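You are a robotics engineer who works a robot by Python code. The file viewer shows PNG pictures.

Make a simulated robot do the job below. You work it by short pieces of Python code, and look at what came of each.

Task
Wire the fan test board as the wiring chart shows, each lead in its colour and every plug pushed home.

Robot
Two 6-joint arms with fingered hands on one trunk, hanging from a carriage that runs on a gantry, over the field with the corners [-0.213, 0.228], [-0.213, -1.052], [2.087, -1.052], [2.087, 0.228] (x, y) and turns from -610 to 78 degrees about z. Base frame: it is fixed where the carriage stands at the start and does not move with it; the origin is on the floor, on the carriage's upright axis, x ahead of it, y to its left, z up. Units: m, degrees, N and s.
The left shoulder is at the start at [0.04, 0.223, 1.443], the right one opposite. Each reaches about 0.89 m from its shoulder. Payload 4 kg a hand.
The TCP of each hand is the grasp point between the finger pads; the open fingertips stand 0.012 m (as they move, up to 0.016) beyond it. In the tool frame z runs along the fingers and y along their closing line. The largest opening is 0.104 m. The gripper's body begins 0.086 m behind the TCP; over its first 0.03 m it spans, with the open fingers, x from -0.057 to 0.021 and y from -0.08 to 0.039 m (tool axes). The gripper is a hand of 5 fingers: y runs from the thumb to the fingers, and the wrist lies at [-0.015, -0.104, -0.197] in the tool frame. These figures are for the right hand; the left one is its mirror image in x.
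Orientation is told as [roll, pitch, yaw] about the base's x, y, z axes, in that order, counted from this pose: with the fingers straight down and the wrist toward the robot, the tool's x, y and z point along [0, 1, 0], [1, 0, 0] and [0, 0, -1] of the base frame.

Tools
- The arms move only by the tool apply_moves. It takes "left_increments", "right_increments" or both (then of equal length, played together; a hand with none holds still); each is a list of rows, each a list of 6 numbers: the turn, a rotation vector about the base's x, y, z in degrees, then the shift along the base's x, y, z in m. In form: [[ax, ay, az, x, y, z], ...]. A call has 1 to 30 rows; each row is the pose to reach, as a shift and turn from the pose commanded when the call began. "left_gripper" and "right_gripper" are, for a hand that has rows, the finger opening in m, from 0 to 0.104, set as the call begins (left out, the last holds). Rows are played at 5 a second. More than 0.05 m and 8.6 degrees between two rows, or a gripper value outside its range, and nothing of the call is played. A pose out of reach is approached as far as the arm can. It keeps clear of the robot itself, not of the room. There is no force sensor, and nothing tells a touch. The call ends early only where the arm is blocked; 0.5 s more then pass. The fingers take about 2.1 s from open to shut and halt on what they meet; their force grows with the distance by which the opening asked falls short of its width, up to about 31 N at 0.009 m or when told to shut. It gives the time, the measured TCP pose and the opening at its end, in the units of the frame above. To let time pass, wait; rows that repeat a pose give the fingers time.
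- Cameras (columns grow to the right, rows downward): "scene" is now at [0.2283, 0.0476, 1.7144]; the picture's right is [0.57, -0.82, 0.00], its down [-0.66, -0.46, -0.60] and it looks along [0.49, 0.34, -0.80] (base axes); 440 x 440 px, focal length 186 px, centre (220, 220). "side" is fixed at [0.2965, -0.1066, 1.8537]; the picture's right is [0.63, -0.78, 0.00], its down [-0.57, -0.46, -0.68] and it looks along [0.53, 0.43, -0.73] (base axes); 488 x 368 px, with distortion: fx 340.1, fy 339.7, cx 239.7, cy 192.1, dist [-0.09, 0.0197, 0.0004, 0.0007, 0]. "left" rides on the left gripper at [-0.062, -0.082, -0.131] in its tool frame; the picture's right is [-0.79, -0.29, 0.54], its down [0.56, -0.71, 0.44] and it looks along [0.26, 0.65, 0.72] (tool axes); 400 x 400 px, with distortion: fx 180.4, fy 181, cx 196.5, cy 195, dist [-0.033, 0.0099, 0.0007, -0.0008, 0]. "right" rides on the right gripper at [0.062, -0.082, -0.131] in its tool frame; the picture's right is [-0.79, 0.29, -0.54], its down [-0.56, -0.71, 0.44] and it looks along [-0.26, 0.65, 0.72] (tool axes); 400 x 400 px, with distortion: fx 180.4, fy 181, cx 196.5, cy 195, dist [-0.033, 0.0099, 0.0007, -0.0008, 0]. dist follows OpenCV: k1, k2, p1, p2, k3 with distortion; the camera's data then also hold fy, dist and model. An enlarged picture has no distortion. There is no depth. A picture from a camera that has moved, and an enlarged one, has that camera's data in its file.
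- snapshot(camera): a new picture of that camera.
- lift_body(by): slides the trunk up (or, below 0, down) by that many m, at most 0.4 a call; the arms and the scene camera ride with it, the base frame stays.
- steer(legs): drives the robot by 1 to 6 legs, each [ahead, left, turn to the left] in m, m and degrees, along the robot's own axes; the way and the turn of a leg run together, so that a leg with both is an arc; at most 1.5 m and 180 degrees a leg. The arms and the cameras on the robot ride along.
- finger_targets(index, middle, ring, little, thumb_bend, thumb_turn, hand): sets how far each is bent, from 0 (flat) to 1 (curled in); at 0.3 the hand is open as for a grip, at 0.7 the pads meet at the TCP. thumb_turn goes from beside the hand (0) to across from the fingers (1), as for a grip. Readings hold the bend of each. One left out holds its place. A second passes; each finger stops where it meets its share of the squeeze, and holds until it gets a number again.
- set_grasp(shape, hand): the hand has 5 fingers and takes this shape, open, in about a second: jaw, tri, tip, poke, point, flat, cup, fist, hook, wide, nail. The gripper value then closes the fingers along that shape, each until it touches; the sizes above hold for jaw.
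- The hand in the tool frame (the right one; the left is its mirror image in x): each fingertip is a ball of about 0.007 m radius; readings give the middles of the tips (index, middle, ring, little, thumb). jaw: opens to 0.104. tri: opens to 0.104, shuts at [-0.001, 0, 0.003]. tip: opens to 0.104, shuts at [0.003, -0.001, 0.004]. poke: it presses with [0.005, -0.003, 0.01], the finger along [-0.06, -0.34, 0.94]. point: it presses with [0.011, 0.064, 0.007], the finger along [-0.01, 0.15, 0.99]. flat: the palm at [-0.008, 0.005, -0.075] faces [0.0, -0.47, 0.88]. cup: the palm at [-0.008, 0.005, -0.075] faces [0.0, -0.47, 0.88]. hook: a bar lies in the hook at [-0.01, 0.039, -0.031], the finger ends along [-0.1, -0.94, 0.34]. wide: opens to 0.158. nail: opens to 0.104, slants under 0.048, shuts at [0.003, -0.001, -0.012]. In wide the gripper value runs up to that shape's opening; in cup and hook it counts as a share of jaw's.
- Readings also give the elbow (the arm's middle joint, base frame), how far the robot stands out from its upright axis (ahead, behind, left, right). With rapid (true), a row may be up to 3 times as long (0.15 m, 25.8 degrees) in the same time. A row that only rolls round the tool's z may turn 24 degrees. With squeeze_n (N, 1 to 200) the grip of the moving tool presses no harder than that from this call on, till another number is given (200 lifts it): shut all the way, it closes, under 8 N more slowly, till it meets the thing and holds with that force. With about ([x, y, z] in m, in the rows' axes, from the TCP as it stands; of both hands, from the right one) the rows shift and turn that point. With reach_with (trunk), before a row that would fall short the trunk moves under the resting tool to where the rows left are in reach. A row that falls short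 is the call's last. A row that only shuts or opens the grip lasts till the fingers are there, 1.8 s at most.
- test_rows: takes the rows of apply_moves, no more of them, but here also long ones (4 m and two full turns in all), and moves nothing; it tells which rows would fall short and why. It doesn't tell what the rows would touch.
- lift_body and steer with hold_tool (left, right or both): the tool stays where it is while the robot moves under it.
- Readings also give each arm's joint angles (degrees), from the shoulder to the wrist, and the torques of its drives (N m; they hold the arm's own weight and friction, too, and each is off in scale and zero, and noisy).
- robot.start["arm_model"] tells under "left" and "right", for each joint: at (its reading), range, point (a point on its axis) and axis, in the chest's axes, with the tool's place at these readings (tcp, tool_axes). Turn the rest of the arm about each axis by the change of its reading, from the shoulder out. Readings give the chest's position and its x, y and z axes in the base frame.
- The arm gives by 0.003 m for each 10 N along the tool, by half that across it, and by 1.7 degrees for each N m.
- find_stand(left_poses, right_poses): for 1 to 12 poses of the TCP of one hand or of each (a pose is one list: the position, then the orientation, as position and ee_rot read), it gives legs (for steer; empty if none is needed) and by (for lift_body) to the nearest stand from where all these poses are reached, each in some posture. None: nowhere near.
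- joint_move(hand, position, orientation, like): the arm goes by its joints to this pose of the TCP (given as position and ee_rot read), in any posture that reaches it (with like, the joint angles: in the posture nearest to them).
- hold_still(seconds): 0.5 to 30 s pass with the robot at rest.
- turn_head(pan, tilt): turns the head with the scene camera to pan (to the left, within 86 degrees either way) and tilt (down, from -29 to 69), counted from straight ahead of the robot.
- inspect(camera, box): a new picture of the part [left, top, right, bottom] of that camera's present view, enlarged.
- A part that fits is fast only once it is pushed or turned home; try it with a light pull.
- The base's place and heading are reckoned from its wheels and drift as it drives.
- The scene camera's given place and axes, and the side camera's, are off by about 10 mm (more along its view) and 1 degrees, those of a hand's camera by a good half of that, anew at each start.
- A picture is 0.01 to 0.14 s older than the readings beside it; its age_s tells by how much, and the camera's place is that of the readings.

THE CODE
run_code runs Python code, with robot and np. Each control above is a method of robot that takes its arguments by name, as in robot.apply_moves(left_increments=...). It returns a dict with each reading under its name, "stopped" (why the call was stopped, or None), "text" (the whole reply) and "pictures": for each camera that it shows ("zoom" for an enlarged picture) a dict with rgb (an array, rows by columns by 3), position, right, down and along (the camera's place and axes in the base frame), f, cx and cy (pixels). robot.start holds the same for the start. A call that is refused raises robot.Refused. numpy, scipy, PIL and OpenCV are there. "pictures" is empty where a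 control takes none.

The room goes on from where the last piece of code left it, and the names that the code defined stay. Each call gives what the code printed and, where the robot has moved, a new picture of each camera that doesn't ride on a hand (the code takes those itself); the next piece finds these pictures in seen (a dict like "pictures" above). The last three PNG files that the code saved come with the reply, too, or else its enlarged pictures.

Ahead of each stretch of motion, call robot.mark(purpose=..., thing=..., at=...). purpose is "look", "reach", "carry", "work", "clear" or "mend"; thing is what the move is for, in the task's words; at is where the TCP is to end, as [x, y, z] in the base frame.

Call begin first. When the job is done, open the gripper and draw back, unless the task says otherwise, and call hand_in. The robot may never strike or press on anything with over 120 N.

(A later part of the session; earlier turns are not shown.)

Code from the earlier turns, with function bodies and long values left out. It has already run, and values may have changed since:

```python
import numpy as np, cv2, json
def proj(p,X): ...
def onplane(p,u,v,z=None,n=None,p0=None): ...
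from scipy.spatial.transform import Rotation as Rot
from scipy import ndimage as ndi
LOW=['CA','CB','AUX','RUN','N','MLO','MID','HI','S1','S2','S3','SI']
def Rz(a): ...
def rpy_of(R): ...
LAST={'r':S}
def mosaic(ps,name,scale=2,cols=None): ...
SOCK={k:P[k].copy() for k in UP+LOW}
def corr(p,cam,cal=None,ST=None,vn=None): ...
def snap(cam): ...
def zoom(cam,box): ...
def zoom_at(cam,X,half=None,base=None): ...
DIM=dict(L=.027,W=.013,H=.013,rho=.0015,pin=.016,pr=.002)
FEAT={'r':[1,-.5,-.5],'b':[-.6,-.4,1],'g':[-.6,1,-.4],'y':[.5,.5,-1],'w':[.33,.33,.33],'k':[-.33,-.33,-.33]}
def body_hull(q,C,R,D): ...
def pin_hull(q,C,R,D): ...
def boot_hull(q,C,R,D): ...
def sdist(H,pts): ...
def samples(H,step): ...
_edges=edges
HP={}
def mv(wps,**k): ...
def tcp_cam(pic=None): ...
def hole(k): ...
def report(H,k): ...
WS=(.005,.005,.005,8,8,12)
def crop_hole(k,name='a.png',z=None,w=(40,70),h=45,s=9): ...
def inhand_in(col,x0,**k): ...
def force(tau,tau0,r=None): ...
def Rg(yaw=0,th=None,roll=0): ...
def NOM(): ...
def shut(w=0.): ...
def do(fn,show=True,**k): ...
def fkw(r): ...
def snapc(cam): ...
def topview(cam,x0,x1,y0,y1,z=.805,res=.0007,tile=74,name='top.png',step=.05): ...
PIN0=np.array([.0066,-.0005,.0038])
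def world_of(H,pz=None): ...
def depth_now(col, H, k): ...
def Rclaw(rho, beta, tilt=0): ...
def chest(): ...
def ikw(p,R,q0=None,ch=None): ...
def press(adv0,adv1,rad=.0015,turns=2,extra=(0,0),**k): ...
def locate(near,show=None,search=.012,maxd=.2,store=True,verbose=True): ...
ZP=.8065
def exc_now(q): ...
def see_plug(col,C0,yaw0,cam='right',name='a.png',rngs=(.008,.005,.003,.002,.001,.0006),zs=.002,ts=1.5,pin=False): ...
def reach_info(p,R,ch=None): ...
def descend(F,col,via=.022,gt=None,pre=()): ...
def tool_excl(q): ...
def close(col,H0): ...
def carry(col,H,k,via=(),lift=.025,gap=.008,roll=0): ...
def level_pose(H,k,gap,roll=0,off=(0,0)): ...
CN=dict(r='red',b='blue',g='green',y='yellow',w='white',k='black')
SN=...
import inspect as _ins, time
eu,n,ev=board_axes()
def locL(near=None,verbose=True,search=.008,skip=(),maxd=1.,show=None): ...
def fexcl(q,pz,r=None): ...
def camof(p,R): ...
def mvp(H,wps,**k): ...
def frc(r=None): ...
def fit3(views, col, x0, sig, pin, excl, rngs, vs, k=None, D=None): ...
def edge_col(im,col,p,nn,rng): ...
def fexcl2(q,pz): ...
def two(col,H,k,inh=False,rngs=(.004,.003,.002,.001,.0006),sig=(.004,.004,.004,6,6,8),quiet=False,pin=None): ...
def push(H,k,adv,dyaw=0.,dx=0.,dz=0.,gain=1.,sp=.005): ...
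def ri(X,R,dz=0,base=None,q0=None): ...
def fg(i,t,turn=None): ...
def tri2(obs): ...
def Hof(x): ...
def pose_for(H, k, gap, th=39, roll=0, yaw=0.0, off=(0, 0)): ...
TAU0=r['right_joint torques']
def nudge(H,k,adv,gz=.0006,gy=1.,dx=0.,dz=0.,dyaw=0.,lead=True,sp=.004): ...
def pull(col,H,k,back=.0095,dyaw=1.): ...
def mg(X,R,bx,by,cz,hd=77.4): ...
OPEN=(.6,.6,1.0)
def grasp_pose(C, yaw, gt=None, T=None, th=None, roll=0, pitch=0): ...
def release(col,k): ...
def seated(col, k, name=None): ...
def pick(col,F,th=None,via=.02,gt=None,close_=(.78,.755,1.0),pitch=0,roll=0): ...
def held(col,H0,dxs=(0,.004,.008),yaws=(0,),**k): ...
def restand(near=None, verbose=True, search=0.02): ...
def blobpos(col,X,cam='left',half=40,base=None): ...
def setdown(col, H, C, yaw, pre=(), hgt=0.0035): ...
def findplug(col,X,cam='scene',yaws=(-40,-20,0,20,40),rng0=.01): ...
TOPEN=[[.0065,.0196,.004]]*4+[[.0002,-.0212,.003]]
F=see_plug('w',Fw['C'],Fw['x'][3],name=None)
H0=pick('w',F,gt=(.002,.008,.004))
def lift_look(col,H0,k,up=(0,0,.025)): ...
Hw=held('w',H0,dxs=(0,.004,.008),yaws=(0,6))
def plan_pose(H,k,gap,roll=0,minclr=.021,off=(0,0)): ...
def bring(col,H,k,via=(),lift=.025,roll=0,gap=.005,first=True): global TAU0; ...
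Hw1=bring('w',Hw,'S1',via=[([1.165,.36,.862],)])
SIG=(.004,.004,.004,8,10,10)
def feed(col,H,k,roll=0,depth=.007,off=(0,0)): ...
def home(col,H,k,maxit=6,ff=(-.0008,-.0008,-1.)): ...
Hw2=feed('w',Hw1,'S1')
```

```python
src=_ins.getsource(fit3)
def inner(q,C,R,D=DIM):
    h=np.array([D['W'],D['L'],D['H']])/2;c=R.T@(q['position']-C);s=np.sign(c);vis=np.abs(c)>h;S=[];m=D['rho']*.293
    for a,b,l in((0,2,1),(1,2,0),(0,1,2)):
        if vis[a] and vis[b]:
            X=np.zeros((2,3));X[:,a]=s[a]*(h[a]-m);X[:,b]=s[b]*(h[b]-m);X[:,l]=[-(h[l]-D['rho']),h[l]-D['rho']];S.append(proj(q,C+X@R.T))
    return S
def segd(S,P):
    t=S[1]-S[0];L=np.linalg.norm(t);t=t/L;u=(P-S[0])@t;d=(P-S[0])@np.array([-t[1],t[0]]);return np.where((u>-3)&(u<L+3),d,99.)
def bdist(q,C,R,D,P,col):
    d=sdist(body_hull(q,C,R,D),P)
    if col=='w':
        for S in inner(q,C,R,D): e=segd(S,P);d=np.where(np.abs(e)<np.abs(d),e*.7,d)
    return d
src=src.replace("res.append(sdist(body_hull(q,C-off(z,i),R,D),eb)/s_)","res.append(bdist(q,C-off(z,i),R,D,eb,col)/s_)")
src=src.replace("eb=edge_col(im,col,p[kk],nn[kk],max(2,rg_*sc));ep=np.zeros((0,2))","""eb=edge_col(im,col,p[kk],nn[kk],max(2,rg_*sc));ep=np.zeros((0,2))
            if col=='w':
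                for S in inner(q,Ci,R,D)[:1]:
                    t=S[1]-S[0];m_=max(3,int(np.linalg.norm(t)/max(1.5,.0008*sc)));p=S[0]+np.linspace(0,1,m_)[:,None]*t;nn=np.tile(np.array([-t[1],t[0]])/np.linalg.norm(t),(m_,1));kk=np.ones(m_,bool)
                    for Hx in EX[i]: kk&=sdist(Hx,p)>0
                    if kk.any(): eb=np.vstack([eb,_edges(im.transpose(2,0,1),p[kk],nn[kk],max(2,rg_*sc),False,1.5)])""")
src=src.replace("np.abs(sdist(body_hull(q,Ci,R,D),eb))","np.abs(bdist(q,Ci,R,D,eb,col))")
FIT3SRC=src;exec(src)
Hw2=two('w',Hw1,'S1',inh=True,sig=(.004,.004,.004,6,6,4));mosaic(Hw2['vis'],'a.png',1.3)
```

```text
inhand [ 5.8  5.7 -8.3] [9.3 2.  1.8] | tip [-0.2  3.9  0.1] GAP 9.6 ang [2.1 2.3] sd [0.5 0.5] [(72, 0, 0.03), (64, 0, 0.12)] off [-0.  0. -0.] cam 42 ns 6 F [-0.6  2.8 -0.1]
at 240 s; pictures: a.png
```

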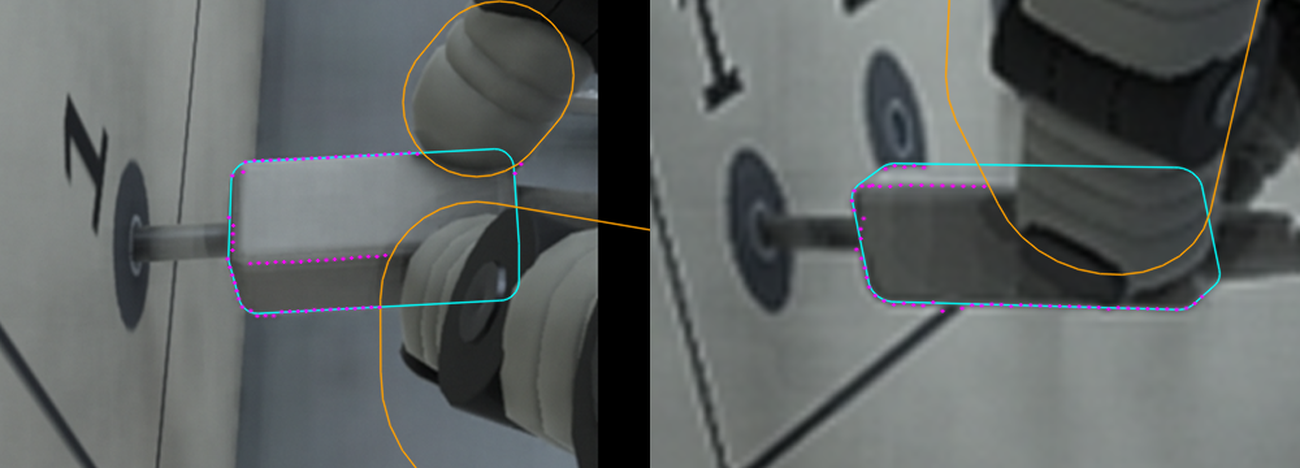

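```python
SIG=(.004,.004,.004,6,6,4)
Hw3=home('w',Hw2,'S1');mosaic(Hw3['vis'],'a.png',1.3)
```

```text
t 241.3 stop None [1.1487, 0.4899, 0.871] [35.2, 7.6, -19.9] w 0.0054 q [21.0, 22.0, 0.0, 63.0, -15.0, -58.0, 113.0] base [0.4662, 0.0415, 77.0] 1.339
  off mm [-0.3 -4.4 -1.6] deg [-0.38  0.08 -0.15] rows 4
 inhand [ 5.4  7.6 -8.5] [9.2 0.5 1.9] | tip [0.  9.6 0.1] GAP 3.9 ang [-0.1  0.6] sd [0.5 0.6] [(77, 0, 0.04), (62, 0, 0.21)] off [-0.   0.1 -0. ] cam 37 ns 6 F [ 0.2  4.5 -1.2]
t 242.4 stop None [1.1483, 0.4948, 0.8706] [35.2, 7.2, -20.9] w 0.0054 q [22.0, 21.0, 0.0, 62.0, -16.0, -58.0, 114.0] base [0.4662, 0.0415, 77.0] 1.3385
  off mm [ 0.5 -5.9 -1.1] deg [-0.32 -0.31 -0.17] rows 4
 inhand [ 5.5 10.  -8.6] [11.4  0.7  2.1] | tip [-0.3 15.3  0.2] GAP -1.8 ang [1.1 0.5] sd [0.6 0.7] [(80, 0, 0.06), (65, 0, 0.16)] off [ 0.  -0.1 -0. ] cam 31 ns 5 F [-1.   9.7 -1.5]
at 242 s; pictures: scene, side, a.png
```

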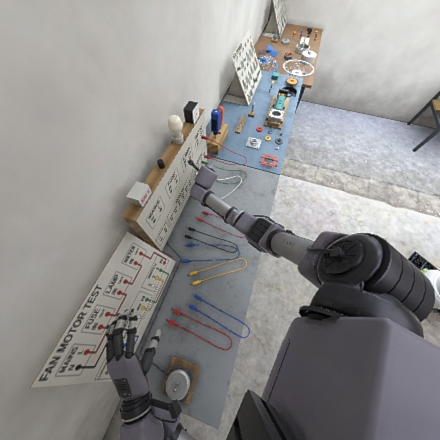

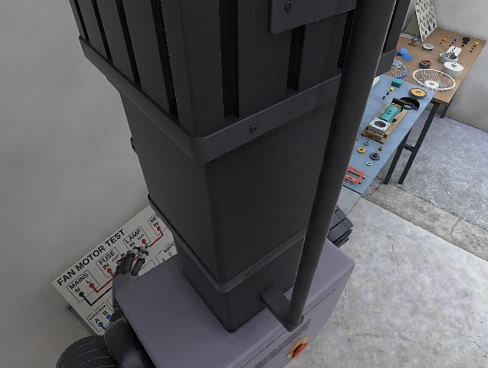

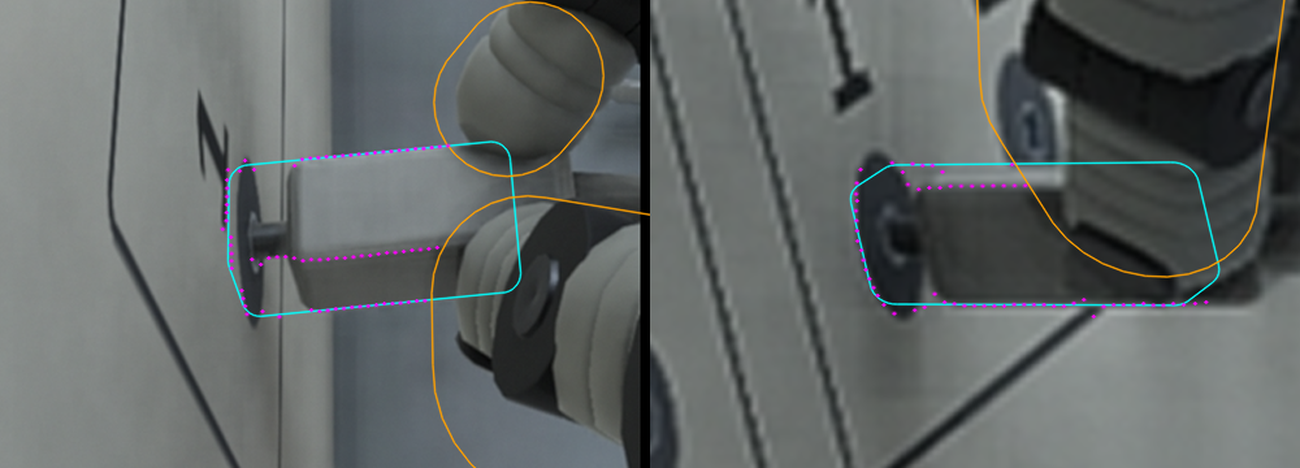

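```python
src=FIT3SRC.replace("E.append((eb,ep,sc))","""if DISC[0] and col in'wk' and len(eb):
                Dk=proj(q,SOCK[DISC[0]]+RD*(np.cos(ANG)[:,None]*eu+np.sin(ANG)[:,None]*ev))-0;Dk=Dk[cv2.convexHull((Dk*64).astype('float32'),returnPoints=False).ravel()];eb=eb[np.abs(sdist(Dk,eb))>max(1.,.0003*sc)]
            E.append((eb,ep,sc))""").replace("return dict(x=x[:6],","return dict(score=sum(float(np.exp(-.5*(bdist(q,C-off(x,i),R,D,e[0],col)/max(.5,.00012*e[2]))**2).sum()) for i,(q,e) in enumerate(zip(Q,E)) if len(e[0])),x=x[:6],")
FIT3SRC2=src;exec(src);DISC=[None]
def two(col,H,k,inh=False,rngs=None,sig=(.004,.004,.004,6,6,8),quiet=False,pin=None,dys=None):
    cy=(SOCK[k]-corr(snap('right'),'right')['position'])@n;ns=0;DISC[0]=k
    if cy>.018:
        o=locate(SOCK[k],search=.012,verbose=False,store=False);ns=sum(d['sd']>.87 for d in o.values())
    base=locL(verbose=False)
    zr=zoom('right',[140,199,207,266]);pz=tcp_cam(zr);p,R=pz;C=p+R@H['C'];Rw=R@H['R'];e=Rot.from_matrix(Rw).as_euler('ZXY',degrees=True);zl=zoom_at('left',C,base=base);best=None
    multi=inh and col in'wk'
    for dy in(dys or((.0015,0,-.0015,-.003) if multi else(0,))):
        F=fit3([(zr,'right'),(zl,'left')],col,np.r_[C+Rw[:,1]*dy,e],sig,(not inh) if pin is None else pin,lambda q:fexcl2(q,pz),rngs or((.0015,.001,.001,.0006) if multi else(.004,.003,.002,.001,.0006)),[.0002 if ns>1 else .0004 if ns else .0012,.0001],k if inh else None)
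        if (hole(k)-F['C']-F['R'][:,1]*DIM['L']/2)@n<-.0007: F['score']*=.5
        if best is None or F['score']>best['score']: best=F
    F=best;DISC[0]=None
    p=p+F['off'][0];G=dict(C=R.T@(F['C']-p),R=R.T@F['R'],tip=R.T@(F['tip']-p),W=F,vis=F['vis'],z=zr,zl=zl,pz=(p,R),cam=cy)
    G['x']=np.r_[NOM().T@(G['C']-PIN0),Rot.from_matrix(NOM().T@G['R']).as_euler('ZXY',degrees=True)]
    B=np.array([eu,n,ev]);a=B@F['R'][:,1];G['d']=B@(F['tip']-hole(k));G['ang']=np.degrees([-np.arctan2(a[0],a[1]),np.arcsin(a[2])]);G['gap']=-(F['C']+F['R'][:,1]*DIM['L']/2-hole(k))@n
    if not quiet: print(' inhand',(G['x'][:3]*1000).round(1),G['x'][3:].round(1),'| tip',(G['d']*1000).round(1),'GAP %.1f'%(G['gap']*1000),'ang',G['ang'].round(1),'sd',F['sd'][3:5].round(1),F['rr'],'cam %.0f'%(cy*1000),'ns',ns,'F',frc())
    return G
def brief(r,h='right'):
    print('t',r['time'],'STOPPED '+str(r['stopped']) if r['stopped'] else '',r[h+'_position'],r[h+'_ee_rot'],'chest',round(r['chest position'][2],3))
Hw3=two('w',Hof(Hw2['x']+[0,-.001,0,2,-1,0]),'S1',inh=True,sig=SIG);mosaic(Hw3['vis'],'a.png',1.3)
```

```text
inhand [ 6.4  4.4 -8.4] [10.9  0.2  2. ] | tip [-0.1  9.8  0.1] GAP 3.7 ang [ 0.6 -0. ] sd [0.5 0.5] [(74, 0, 0.03), (51, 0, 0.07)] cam 29 ns 5 F [-1.   9.7 -1.5]
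at 242 s; pictures: a.png
```

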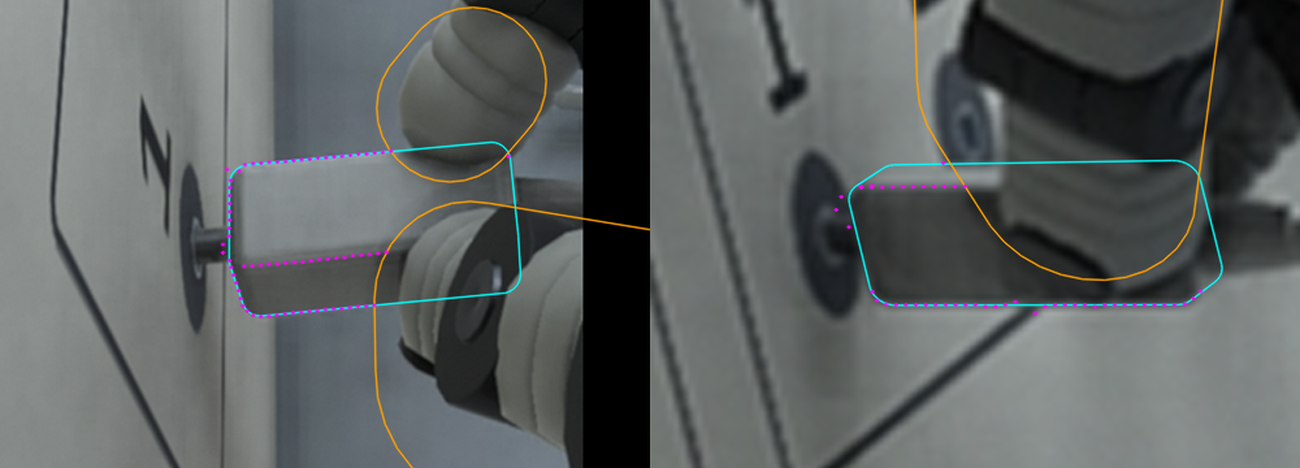

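```python
def home(col,H,k,maxit=6,ff=(-.0008,-.0008,-1.),first=True):
    for it in range(maxit):
        g=H['gap'];Fy=frc()[1]
        if g<.0007: break
        if Fy>17 or 0<H['cam']<.017 and k in LOW: print('limit');break
        bad=max(abs(H['ang'][0]),abs(H['ang'][1]))
        if first and (g>.0105 or bad>3.2): r=nudge(H,k,min(max(g-.006,.001),.005)+.001)
        elif first: r=nudge(H,k,g+.0055,dx=ff[0],dz=ff[1],dyaw=ff[2],gz=.0005,lead=bad>1.5);first=False
        else: r=nudge(H,k,.001 if (bad>1.7 and Fy>9.5 and g>.002) else min(g+.0015,.0035),gz=.0006,gy=.8,dx=-.0003*H['ang'][0],lead=False,sp=.003)
        if r['stopped']: break
        H=two(col,H,k,inh=True,sig=SIG)
    return H
Hw4=home('w',Hw3,'S1',maxit=3,first=False);mosaic(Hw4['vis'],'a.png',1.3)
```

```text
t 243.3  [1.1489, 0.4984, 0.8706] [35.1, 7.3, -21.6] chest 1.339
  off mm [ 0.7 -2.4 -1.8] deg [-0.11  0.12 -0.3 ] rows 3
 inhand [ 6.6  4.1 -8.3] [11.3  0.2  2.2] | tip [-0.2 13.4  0.2] GAP 0.1 ang [0.5 0.3] sd [0.6 0.6] [(68, 0, 0.04), (47, 0, 0.15)] cam 27 ns 5 F [-0.5 10.3 -3.2]
at 243 s; pictures: scene, side, a.png
```

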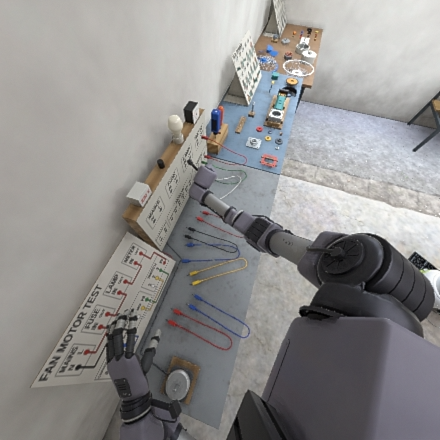

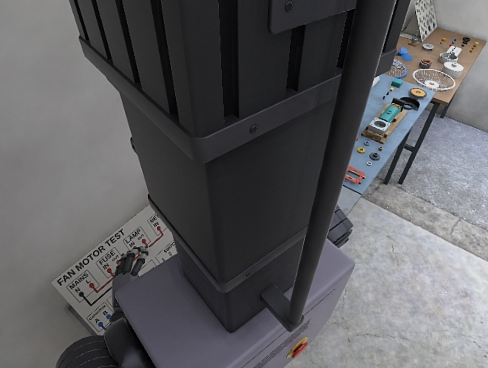

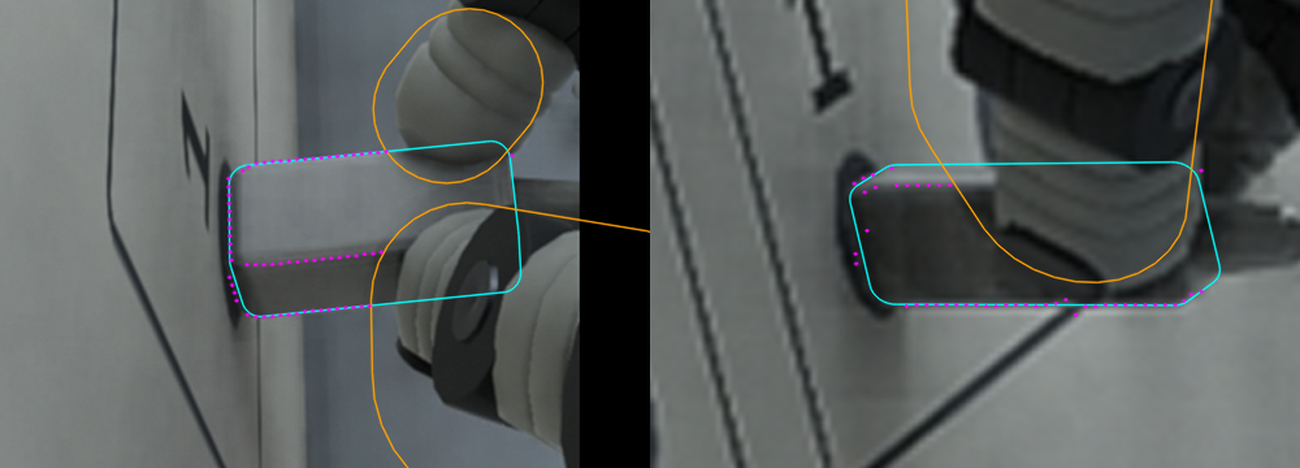

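```python
def pull(col,H,k,back=None,dyaw=1.5):
    p,R=H['pz'];robot.mark(purpose='work',thing='%s lead, light pull on the plug in %s'%(CN[col],SN[k]),at=(p-n*.004).round(3).tolist())
    back=back or float(np.clip(.0008*frc()[1]+.0035,.009,.0135))
    Rr=Rz(dyaw);r=mvp(H,[(hole(k)+Rr@(p-hole(k))-n*back+ev*.0012,Rr@R,.006)])
    return two(col,Hof(H['x']+[0,.0015,0,-1.5,0,0]),k,inh=True,sig=SIG)
Hw5=pull('w',Hw4,'S1')
if Hw5['gap']<.0008 and frc()[1]<-1.5: release('w','S1')
sl=snap('left');zl=zoom_at('left',np.array([1.08,.43,.82]),base=sl);mosaic(Hw5['vis']+[zl,snap('right')],'a.png',1.)
```

```text
t 244.4  [1.1461, 0.4967, 0.8712] [35.9, 7.8, -19.7] chest 1.338
  off mm [-2.9  7.4 -2.2] deg [0.57 0.28 0.02] rows 4
 inhand [ 6.9  4.9 -8.8] [ 7.8 -2.3  3.1] | tip [ 0.2 12.4 -0.3] GAP 1.1 ang [-1.5 -1.7] sd [0.6 0.6] [(66, 0, 0.04), (56, 0, 0.15)] cam 33 ns 5 F [-1.9 -3.7  2.5]
at 244 s; pictures: scene, side, a.png
```

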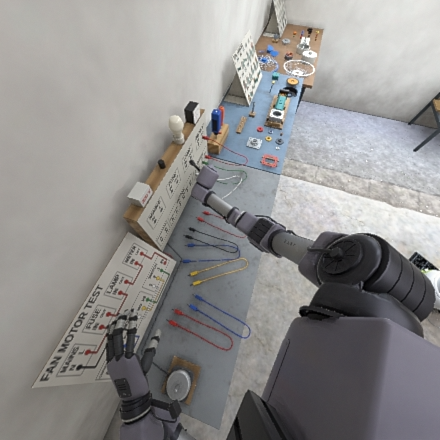

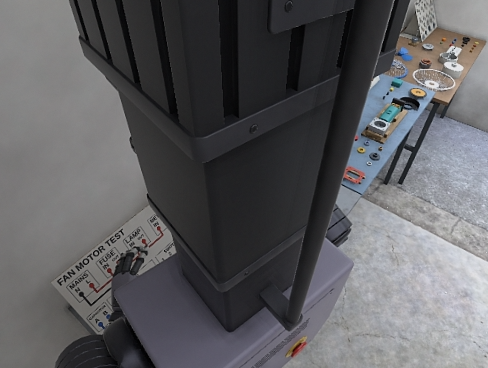

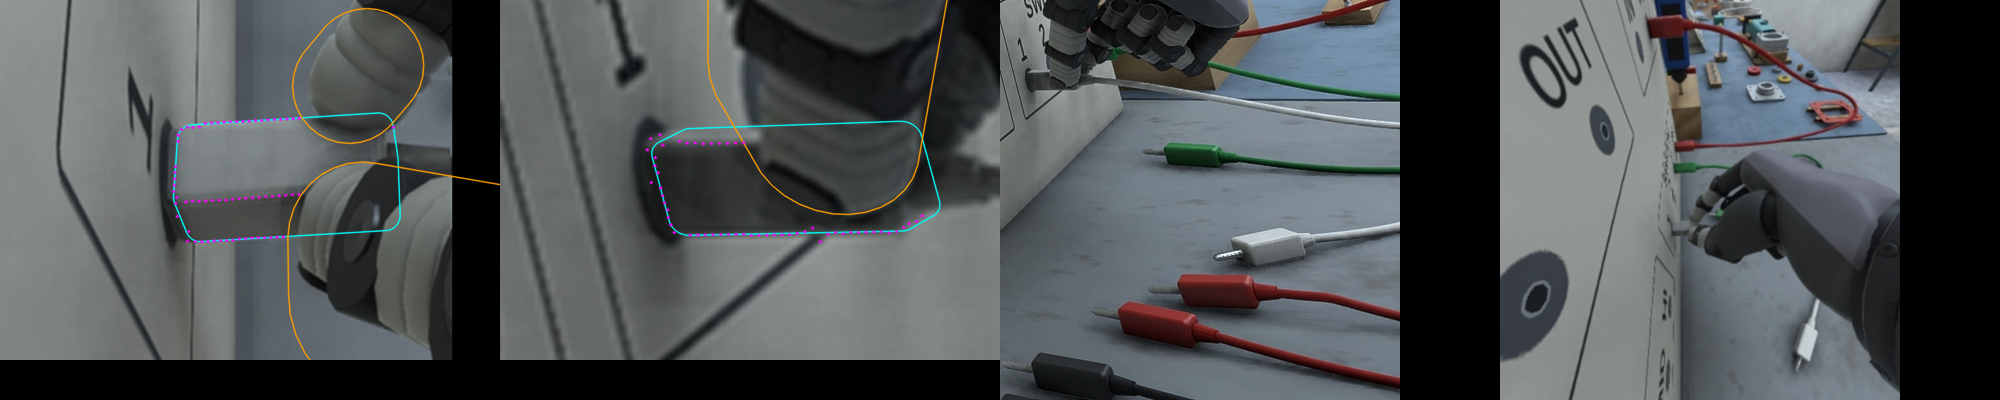

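```python
robot.mark(purpose='work',thing='white lead, push plug home in SWITCH 1',at=(Hw5['pz'][0]+n*.005).round(3).tolist())
p,R=Hw5['pz'];Rr=Rz(-1.5)
r=mvp(Hw5,[(hole('S1')+Rr@(p-hole('S1'))+n*.0155-ev*.0012,Rr@R,.005)])
Hw6=two('w',Hw4,'S1',inh=True,sig=SIG);mosaic(Hw4['vis']+Hw6['vis'],'a.png',1.5,2)
```

```text
t 245.7  [1.1483, 0.499, 0.8713] [34.8, 7.4, -21.9] chest 1.339
  off mm [  1.3 -15.9  -0.6] deg [-1.18 -0.01 -0.6 ] rows 5
 inhand [ 6.7  3.3 -8.3] [12.1  0.1  3.7] | tip [-0.3 13.5  0.1] GAP 0.0 ang [ 1.  -0.1] sd [0.6 0.6] [(70, 0, 0.05), (41, 0, 0.02)] cam 25 ns 5 F [-1.2 12.6 -2.4]
at 246 s; pictures: scene, side, a.png
```

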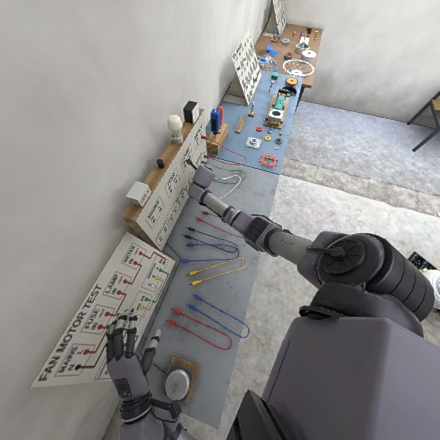

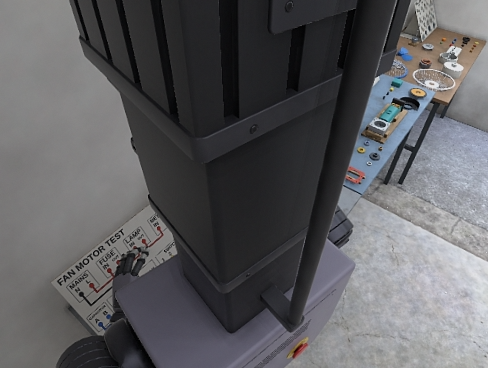

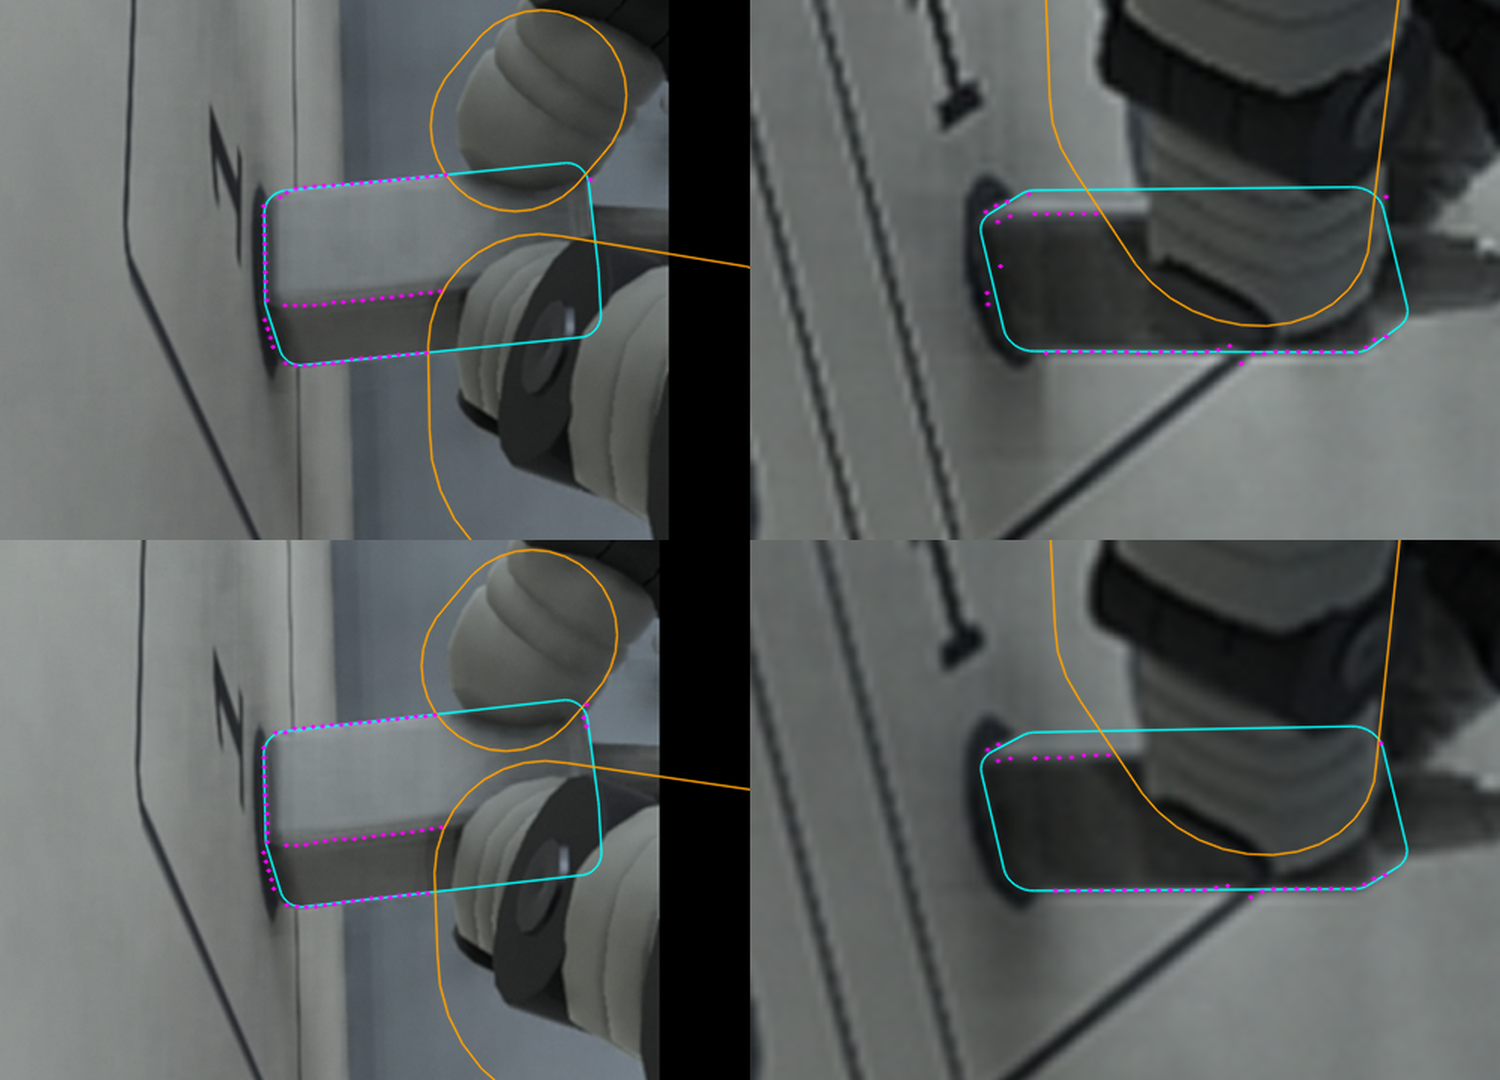

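```python
Hw7=pull('w',Hw6,'S1',back=.0135);mosaic(Hw5['vis']+Hw7['vis'],'a.png',1.3,2)
```

```text
t 246.8  [1.1482, 0.4964, 0.8714] [35.9, 7.4, -19.7] chest 1.339
  off mm [-0.9  7.9 -2.2] deg [ 0.77 -0.32  0.3 ] rows 4
 inhand [ 7.   4.4 -9. ] [ 9.4 -1.4  4.4] | tip [-0.1 12.5 -0. ] GAP 1.0 ang [ 0.  -0.8] sd [0.6 0.6] [(63, 0, 0.05), (56, 0, 0.12)] cam 32 ns 5 F [-0.2 -0.6  0.3]
at 247 s; pictures: scene, side, a.png
```

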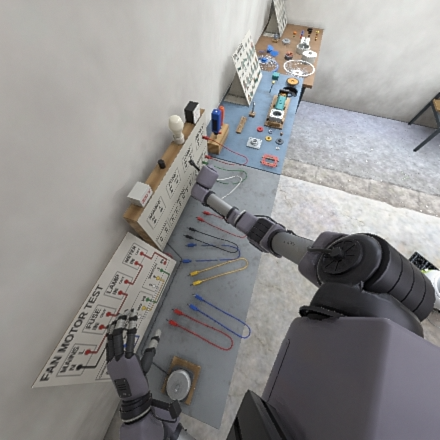

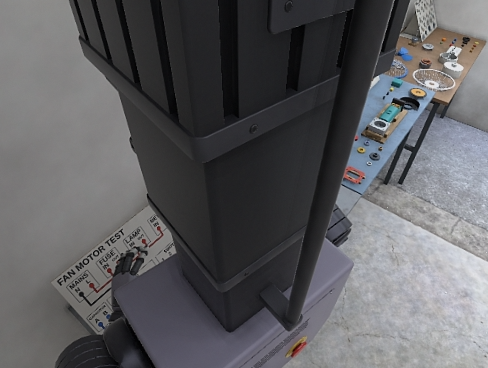

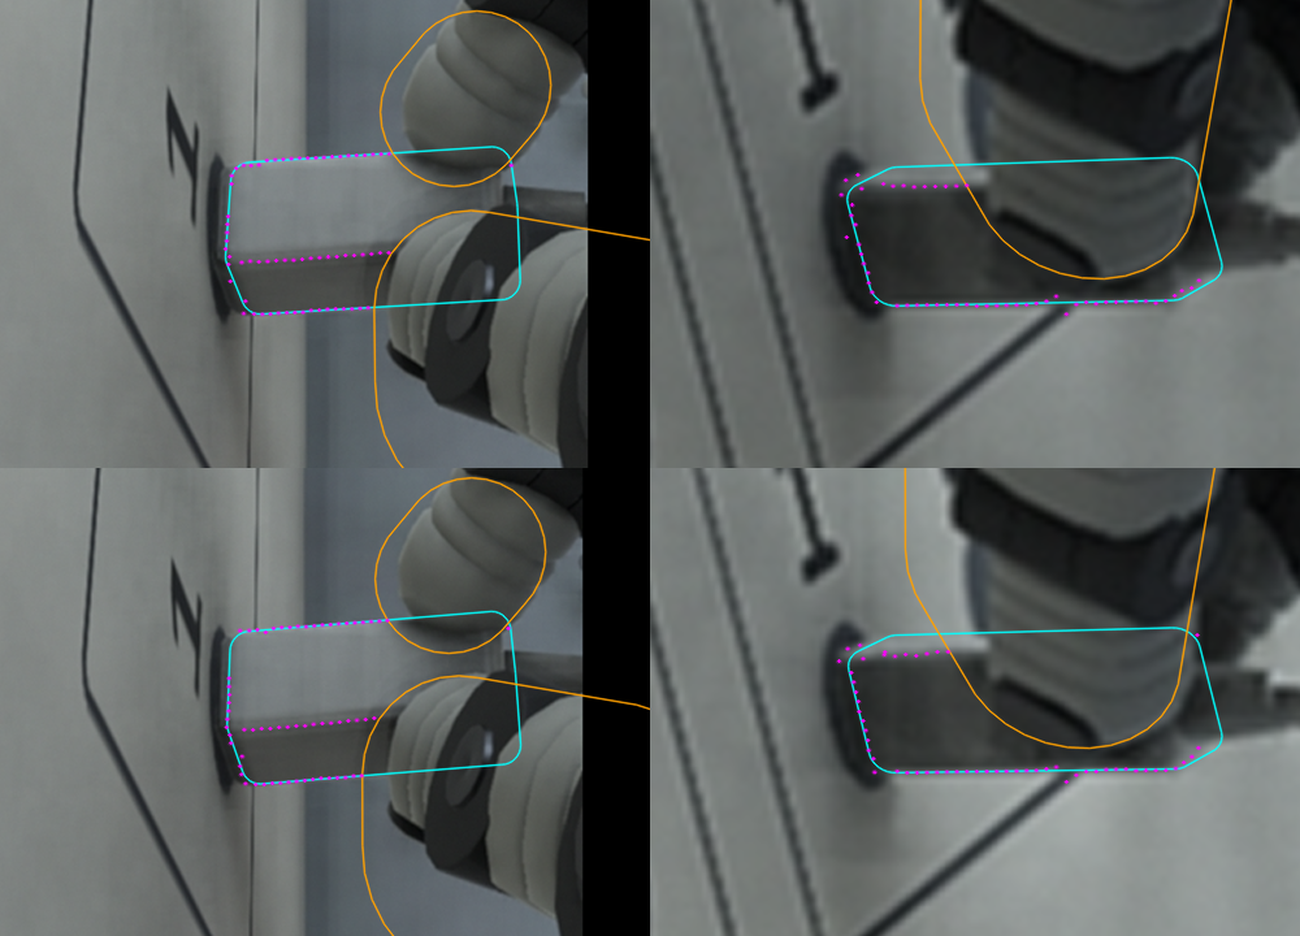

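```python
release('w','S1')
Xw=onplane(corr(zl,'left'),270,246,ZP);print(Xw)
Fw=findplug('w',Xw,'right',yaws=(40,55,70),rng0=.008)
pg,Rn=grasp_pose(Fw['C'],Fw['x'][3]);c_,hd_=chest();print(rpy_of(Rn).round(),ikw(pg,Rn)[0].round(),mg(pg,Rn,*c_,hd_),mg(pg-Rn[:,2]*.05,Rn,*c_,hd_))
mosaic([Fw['vis'][0]],'a.png',1.)
```

```text
t 247.8 [0.6, 1.0, 1.0, 1.0, 0.58, 1.0] [0.0069, 0.0209, 0.0041] [-0.0003, -0.0214, 0.003]
[1.05566412 0.40024243 0.8065    ]
found [1.0556 0.4009 0.8064] [50.9 -0.1  0.8] [(133, 0, 0.02)]
[35.  8. 40.] [ -5.  40.  82.  54. -36.  38.] 31 30
at 248 s; pictures: scene, side, a.png
```

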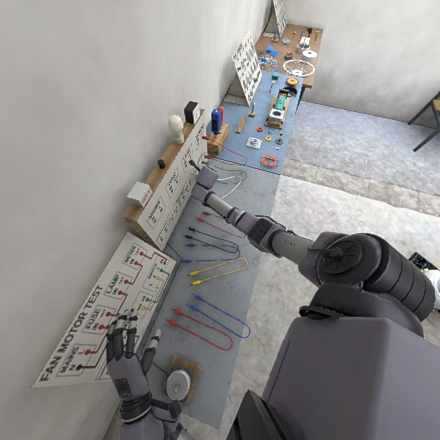

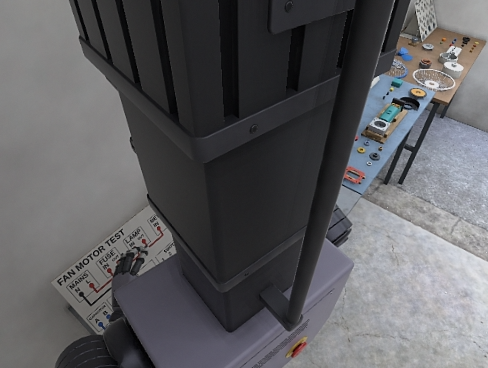

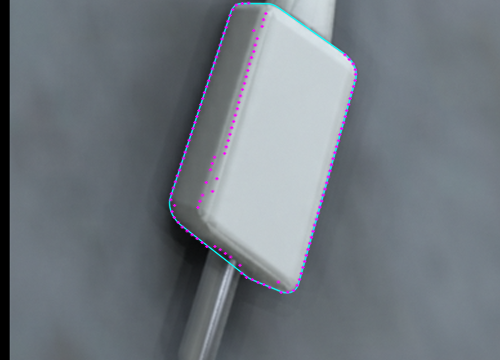

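```python
def approach(col,F0,via=(),th=None,back=.04,thing=None,h=.038,gt=None):
    pg,Rn=grasp_pose(F0['C'],F0['x'][3],T=TOPEN,th=th,gt=gt);pa=pg-Rn[:,2]*h;p,R=tcp_cam()
    robot.mark(purpose='reach',thing=thing or '%s lead, plug'%CN[col],at=pg.round(3).tolist())
    r=mv(([(p-R[:,2]*back+[.002,0,0],R,.02)] if back else [])+[(np.array(v),Rn,.04) for v in via]+[(pa-Rn[:,2]*.015+[0,0,.008],Rn,.04),(pa,Rn,.02)])
    z=zoom_at('right',F0['C']);HP['pose']=tcp_cam(z)
    F=fit3([(z,'right')],col,F0['x'],(.02,.02,.002,15,1.5,1.5),False,exc_now,(.006,.004,.003,.002,.001,.0006),[.0001]);print('plug',F['x'][:3].round(4),F['x'][3:].round(1),F['rr']);return F
def held(col,H0,dxs=(0,.004,.008),yaws=(0,),sig=WS):
    z=zoom('right',[140,199,207,266]);best=None;T=np.array(LAST['r']['right_fingertips']);pz=tcp_cam(z);p,R=pz
    for dx in dxs:
      for dy in yaws:
        G=Hof(H0['x']+[dx,0,0,dy,0,0]);F=fit3([(z,'right')],col,np.r_[p+R@G['C'],Rot.from_matrix(R@G['R']).as_euler('ZXY',degrees=True)],(.004,.004,.002,8,6,8),True,lambda q:fexcl(q,pz),(.004,.003,.002,.001,.0006),[.00002])
        if best is None or F['score']>best['score']: best=F
    F=best;G=dict(C=R.T@(F['C']-p),R=R.T@F['R'],tip=R.T@(F['tip']-p),W=F,vis=F['vis'],z=z,pz=pz)
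    G['x']=np.r_[NOM().T@(G['C']-PIN0),Rot.from_matrix(NOM().T@G['R']).as_euler('ZXY',degrees=True)];print('held',(G['x'][:3]*1000).round(1),G['x'][3:].round(1),F['rr']);return G
F=approach('w',Fw,thing='white lead, other plug')
mosaic([F['vis'][0],snap('right')],'a.png',1.1)
```

```text
t 251.1  [1.0826, 0.379, 0.8452] [35.2, 7.4, 40.3] chest 1.339
  off mm [ 0.9 -0.9  1.9] deg [ 0.06 -0.21 -0.12] rows 14
plug [1.0547 0.3991 0.8063] [50.7 -0.3 -0.4] [(116, 0, 0.02)]
at 251 s; pictures: scene, side, a.png
```

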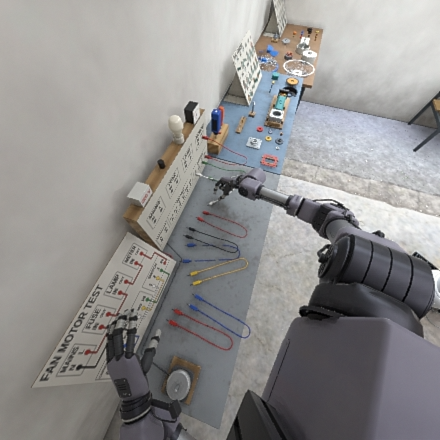

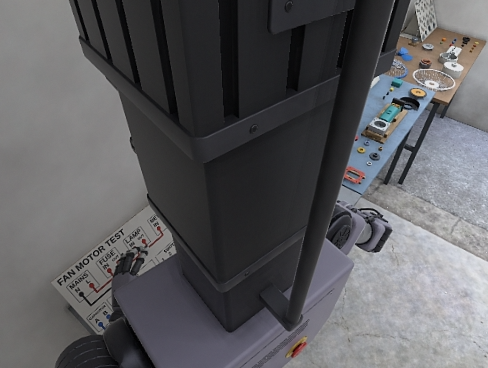

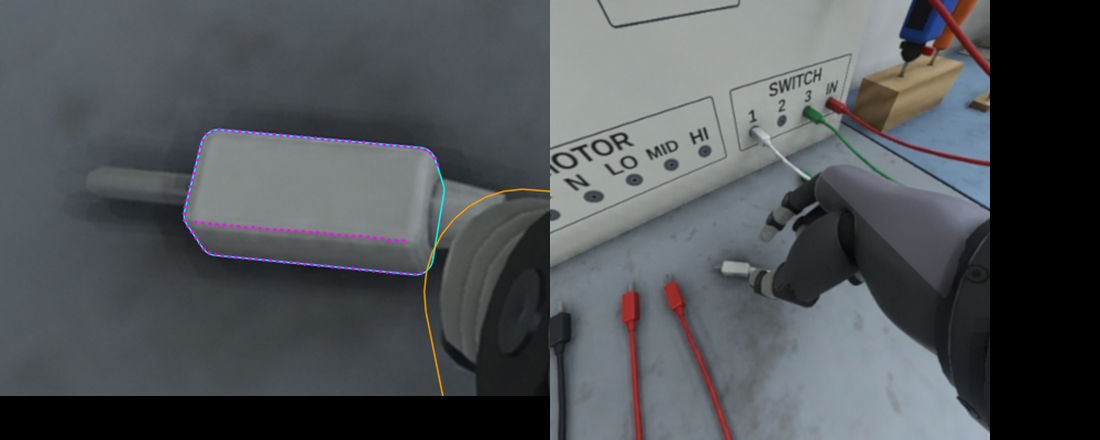

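```python
def pick(col,F,th=None,via=.02,gt=(.002,.0065,.0037),close_=(.78,.755,1.0),pitch=0,roll=0):
    pg,Rn=grasp_pose(F['C'],F['x'][3],gt,th=th,pitch=pitch,roll=roll)
    r=mv([(pg-Rn[:,2]*via,Rn,.03),(pg,Rn,.012)])
    z=zoom('right',[140,199,207,266]);pz=tcp_cam(z);p,R=pz
    G=fit3([(z,'right')],col,F['x'],(.004,.004,.0008,8,2,2),True,lambda q:fexcl(q,pz)[:1],(.004,.003,.002,.001,.0006),[.00002])
    H0=dict(x=np.r_[NOM().T@(R.T@(G['C']-p)-PIN0),Rot.from_matrix(NOM().T@R.T@G['R']).as_euler('ZXY',degrees=True)],vis=G['vis']);print('open',(H0['x'][:3]*1000).round(1),H0['x'][3:].round(1),G['rr'])
    r=fg(*close_);return held(col,H0,dxs=(.002,.005,.008),yaws=(2,8))
Hw=pick('w',F)
Hw1=bring('w',Hw,'MLO',gap=.007)
mosaic([Hw['vis'][0]]+Hw1['vis'],'a.png',1.2)
```

```text
t 252.1  [1.062, 0.3915, 0.811] [35.2, 7.4, 40.3] chest 1.339
  off mm [-0.2  0.1 -0.7] deg [ 0.06 -0.21  0.07] rows 4
open [ 2.   3.5 -6.8] [0.3 0.6 0. ] [(118, 43, 0.02)]
t 253.3 [0.63, 1.0, 1.0, 1.0, 0.71, 1.0] [0.0074, 0.0168, 0.0029] [0.0003, -0.0019, 0.0008]
held [ 7.4  1.4 -5.8] [ 8.1 -0.1 -1.2] [(64, 45, 0.03)]
th 36.75 clr 21 [ 36.   8. -19.]
t 256.2  [0.9954, 0.4817, 0.8676] [36.0, 7.5, -18.7] chest 1.339
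  off mm [-2.  -1.1 -1.7] deg [-0.11 -0.21 -0.22] rows 13
held [ 8.3  1.7 -8.4] [10.5  3.3 -0.7] [(63, 47, 0.03)]
 inhand [ 7.3  1.5 -6.3] [13.2  9.1 -1.6] | tip [-3.1 -5.1  3.2] GAP 18.3 ang [5.1 9.6] sd [0.5 0.7] [(61, 48, 0.09), (45, 12, 0.25)] cam 47 ns 9 F [0. 0. 0.]
at 256 s; pictures: scene, side, a.png
```

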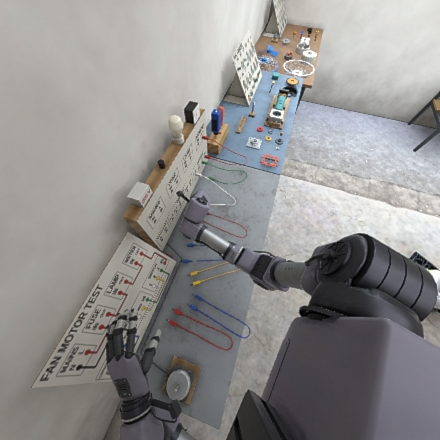

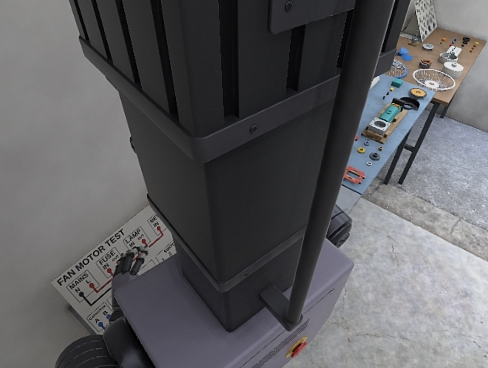

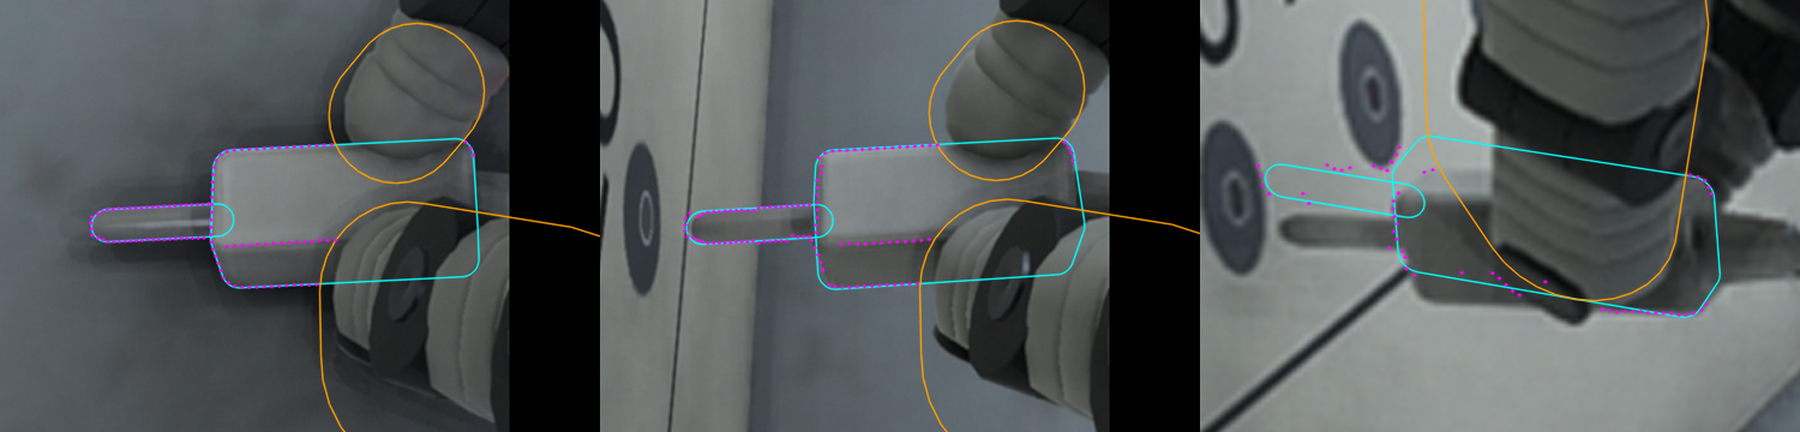

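```python
def edge_col(im,col,p,nn,rng):
    if not len(p): return np.zeros((0,2))
    if col=='w': return _edges(im.transpose(2,0,1),p,nn,rng,False,1.5)
    F=im@np.array(FEAT[col])
    if col in'rbgy' and rng>5: F=60*np.tanh(np.maximum(F,0)/25)
    return _edges(F,p,nn,rng,True,2.)
def coarse(pic,cam,col,cands,ex,pin):
    q=corr(pic,cam);im=np.asarray(pic['rgb']).astype(float);g=im.mean(2);Fc=im@np.array(FEAT[col]) if col!='w' else g
    G=[[ndi.gaussian_filter(a,1.,order=o) for o in((0,1),(1,0))] for a in(Fc,g)];out=[];EX=ex(q)
    for C,R in cands:
        sc=q['f']/((C-q['position'])@q['along']);Hb=body_hull(q,C,R,DIM);s=0;m=0
        for j,Hh in enumerate([Hb]+([pin_hull(q,C,R,DIM)] if pin else[])):
            p,nn=samples(Hh,max(1.5,.0008*sc));kk=sdist(boot_hull(q,C,R,DIM),p)>0 if j==0 else sdist(Hb,p)>2
            for Hx in EX: kk&=sdist(Hx,p)>0
            p,nn=p[kk]-.5,nn[kk];d=sum(ndi.map_coordinates(G[j][a],[p[:,1],p[:,0]],order=1,mode='nearest')*nn[:,a] for a in(0,1))
            s+=np.tanh((np.abs(d) if j or col=='w' else -d)/6).sum();m+=len(p)
        out.append(s/(m+10))
    return np.array(out)
_two=two
def two(col,H,k,inh=False,**kw):
    if inh: return _two(col,H,k,inh=True,**kw)
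    locate(SOCK[k],search=.012,verbose=False,store=False) if (SOCK[k]-corr(snap('right'),'right')['position'])@n>.018 else None
    base=locL(verbose=False);pz=tcp_cam();p,R=pz;C=p+R@H['C'];Rw=R@H['R'];zl=zoom_at('left',C,base=base);ry=C-camof(p,R);ry/=np.linalg.norm(ry);axr=np.cross(Rw[:,1],ry);axr/=np.linalg.norm(axr)
    cands=[(C+ry*t+n*u,Rot.from_rotvec(axr*np.radians(a)).as_matrix()@Rw) for t in np.arange(-.005,.0051,.0007) for a in(-8,-5,-2.5,0,2.5,5,8) for u in(0,)]
    s=coarse(zl,'left',col,cands,lambda q:fexcl2(q,pz),kw.get('pin',True) is not False);C,Rw=cands[int(s.argmax())]
    kw.setdefault('rngs',(.002,.0015,.001,.0006));return _two(col,dict(C=R.T@(C-p),R=R.T@Rw),k,**kw)
Hn=held('w',Hw,dxs=(0,));Hw1=two('w',Hn,'MLO');mosaic(Hw1['vis'],'a.png',1.2)
```

```text
held [ 8.2  1.6 -8.2] [10.2  2.9 -0.9] [(62, 46, 0.03)]
 inhand [ 8.1  1.6 -7.9] [ 8.4 -0.9 -0.5] | tip [-0.1 -4.5 -3.2] GAP 18.0 ang [ 0.3 -0.4] sd [0.3 0.4] [(63, 44, 0.03), (69, 30, 0.1)] cam 46 ns 9 F [0. 0. 0.]
at 256 s; pictures: a.png
```

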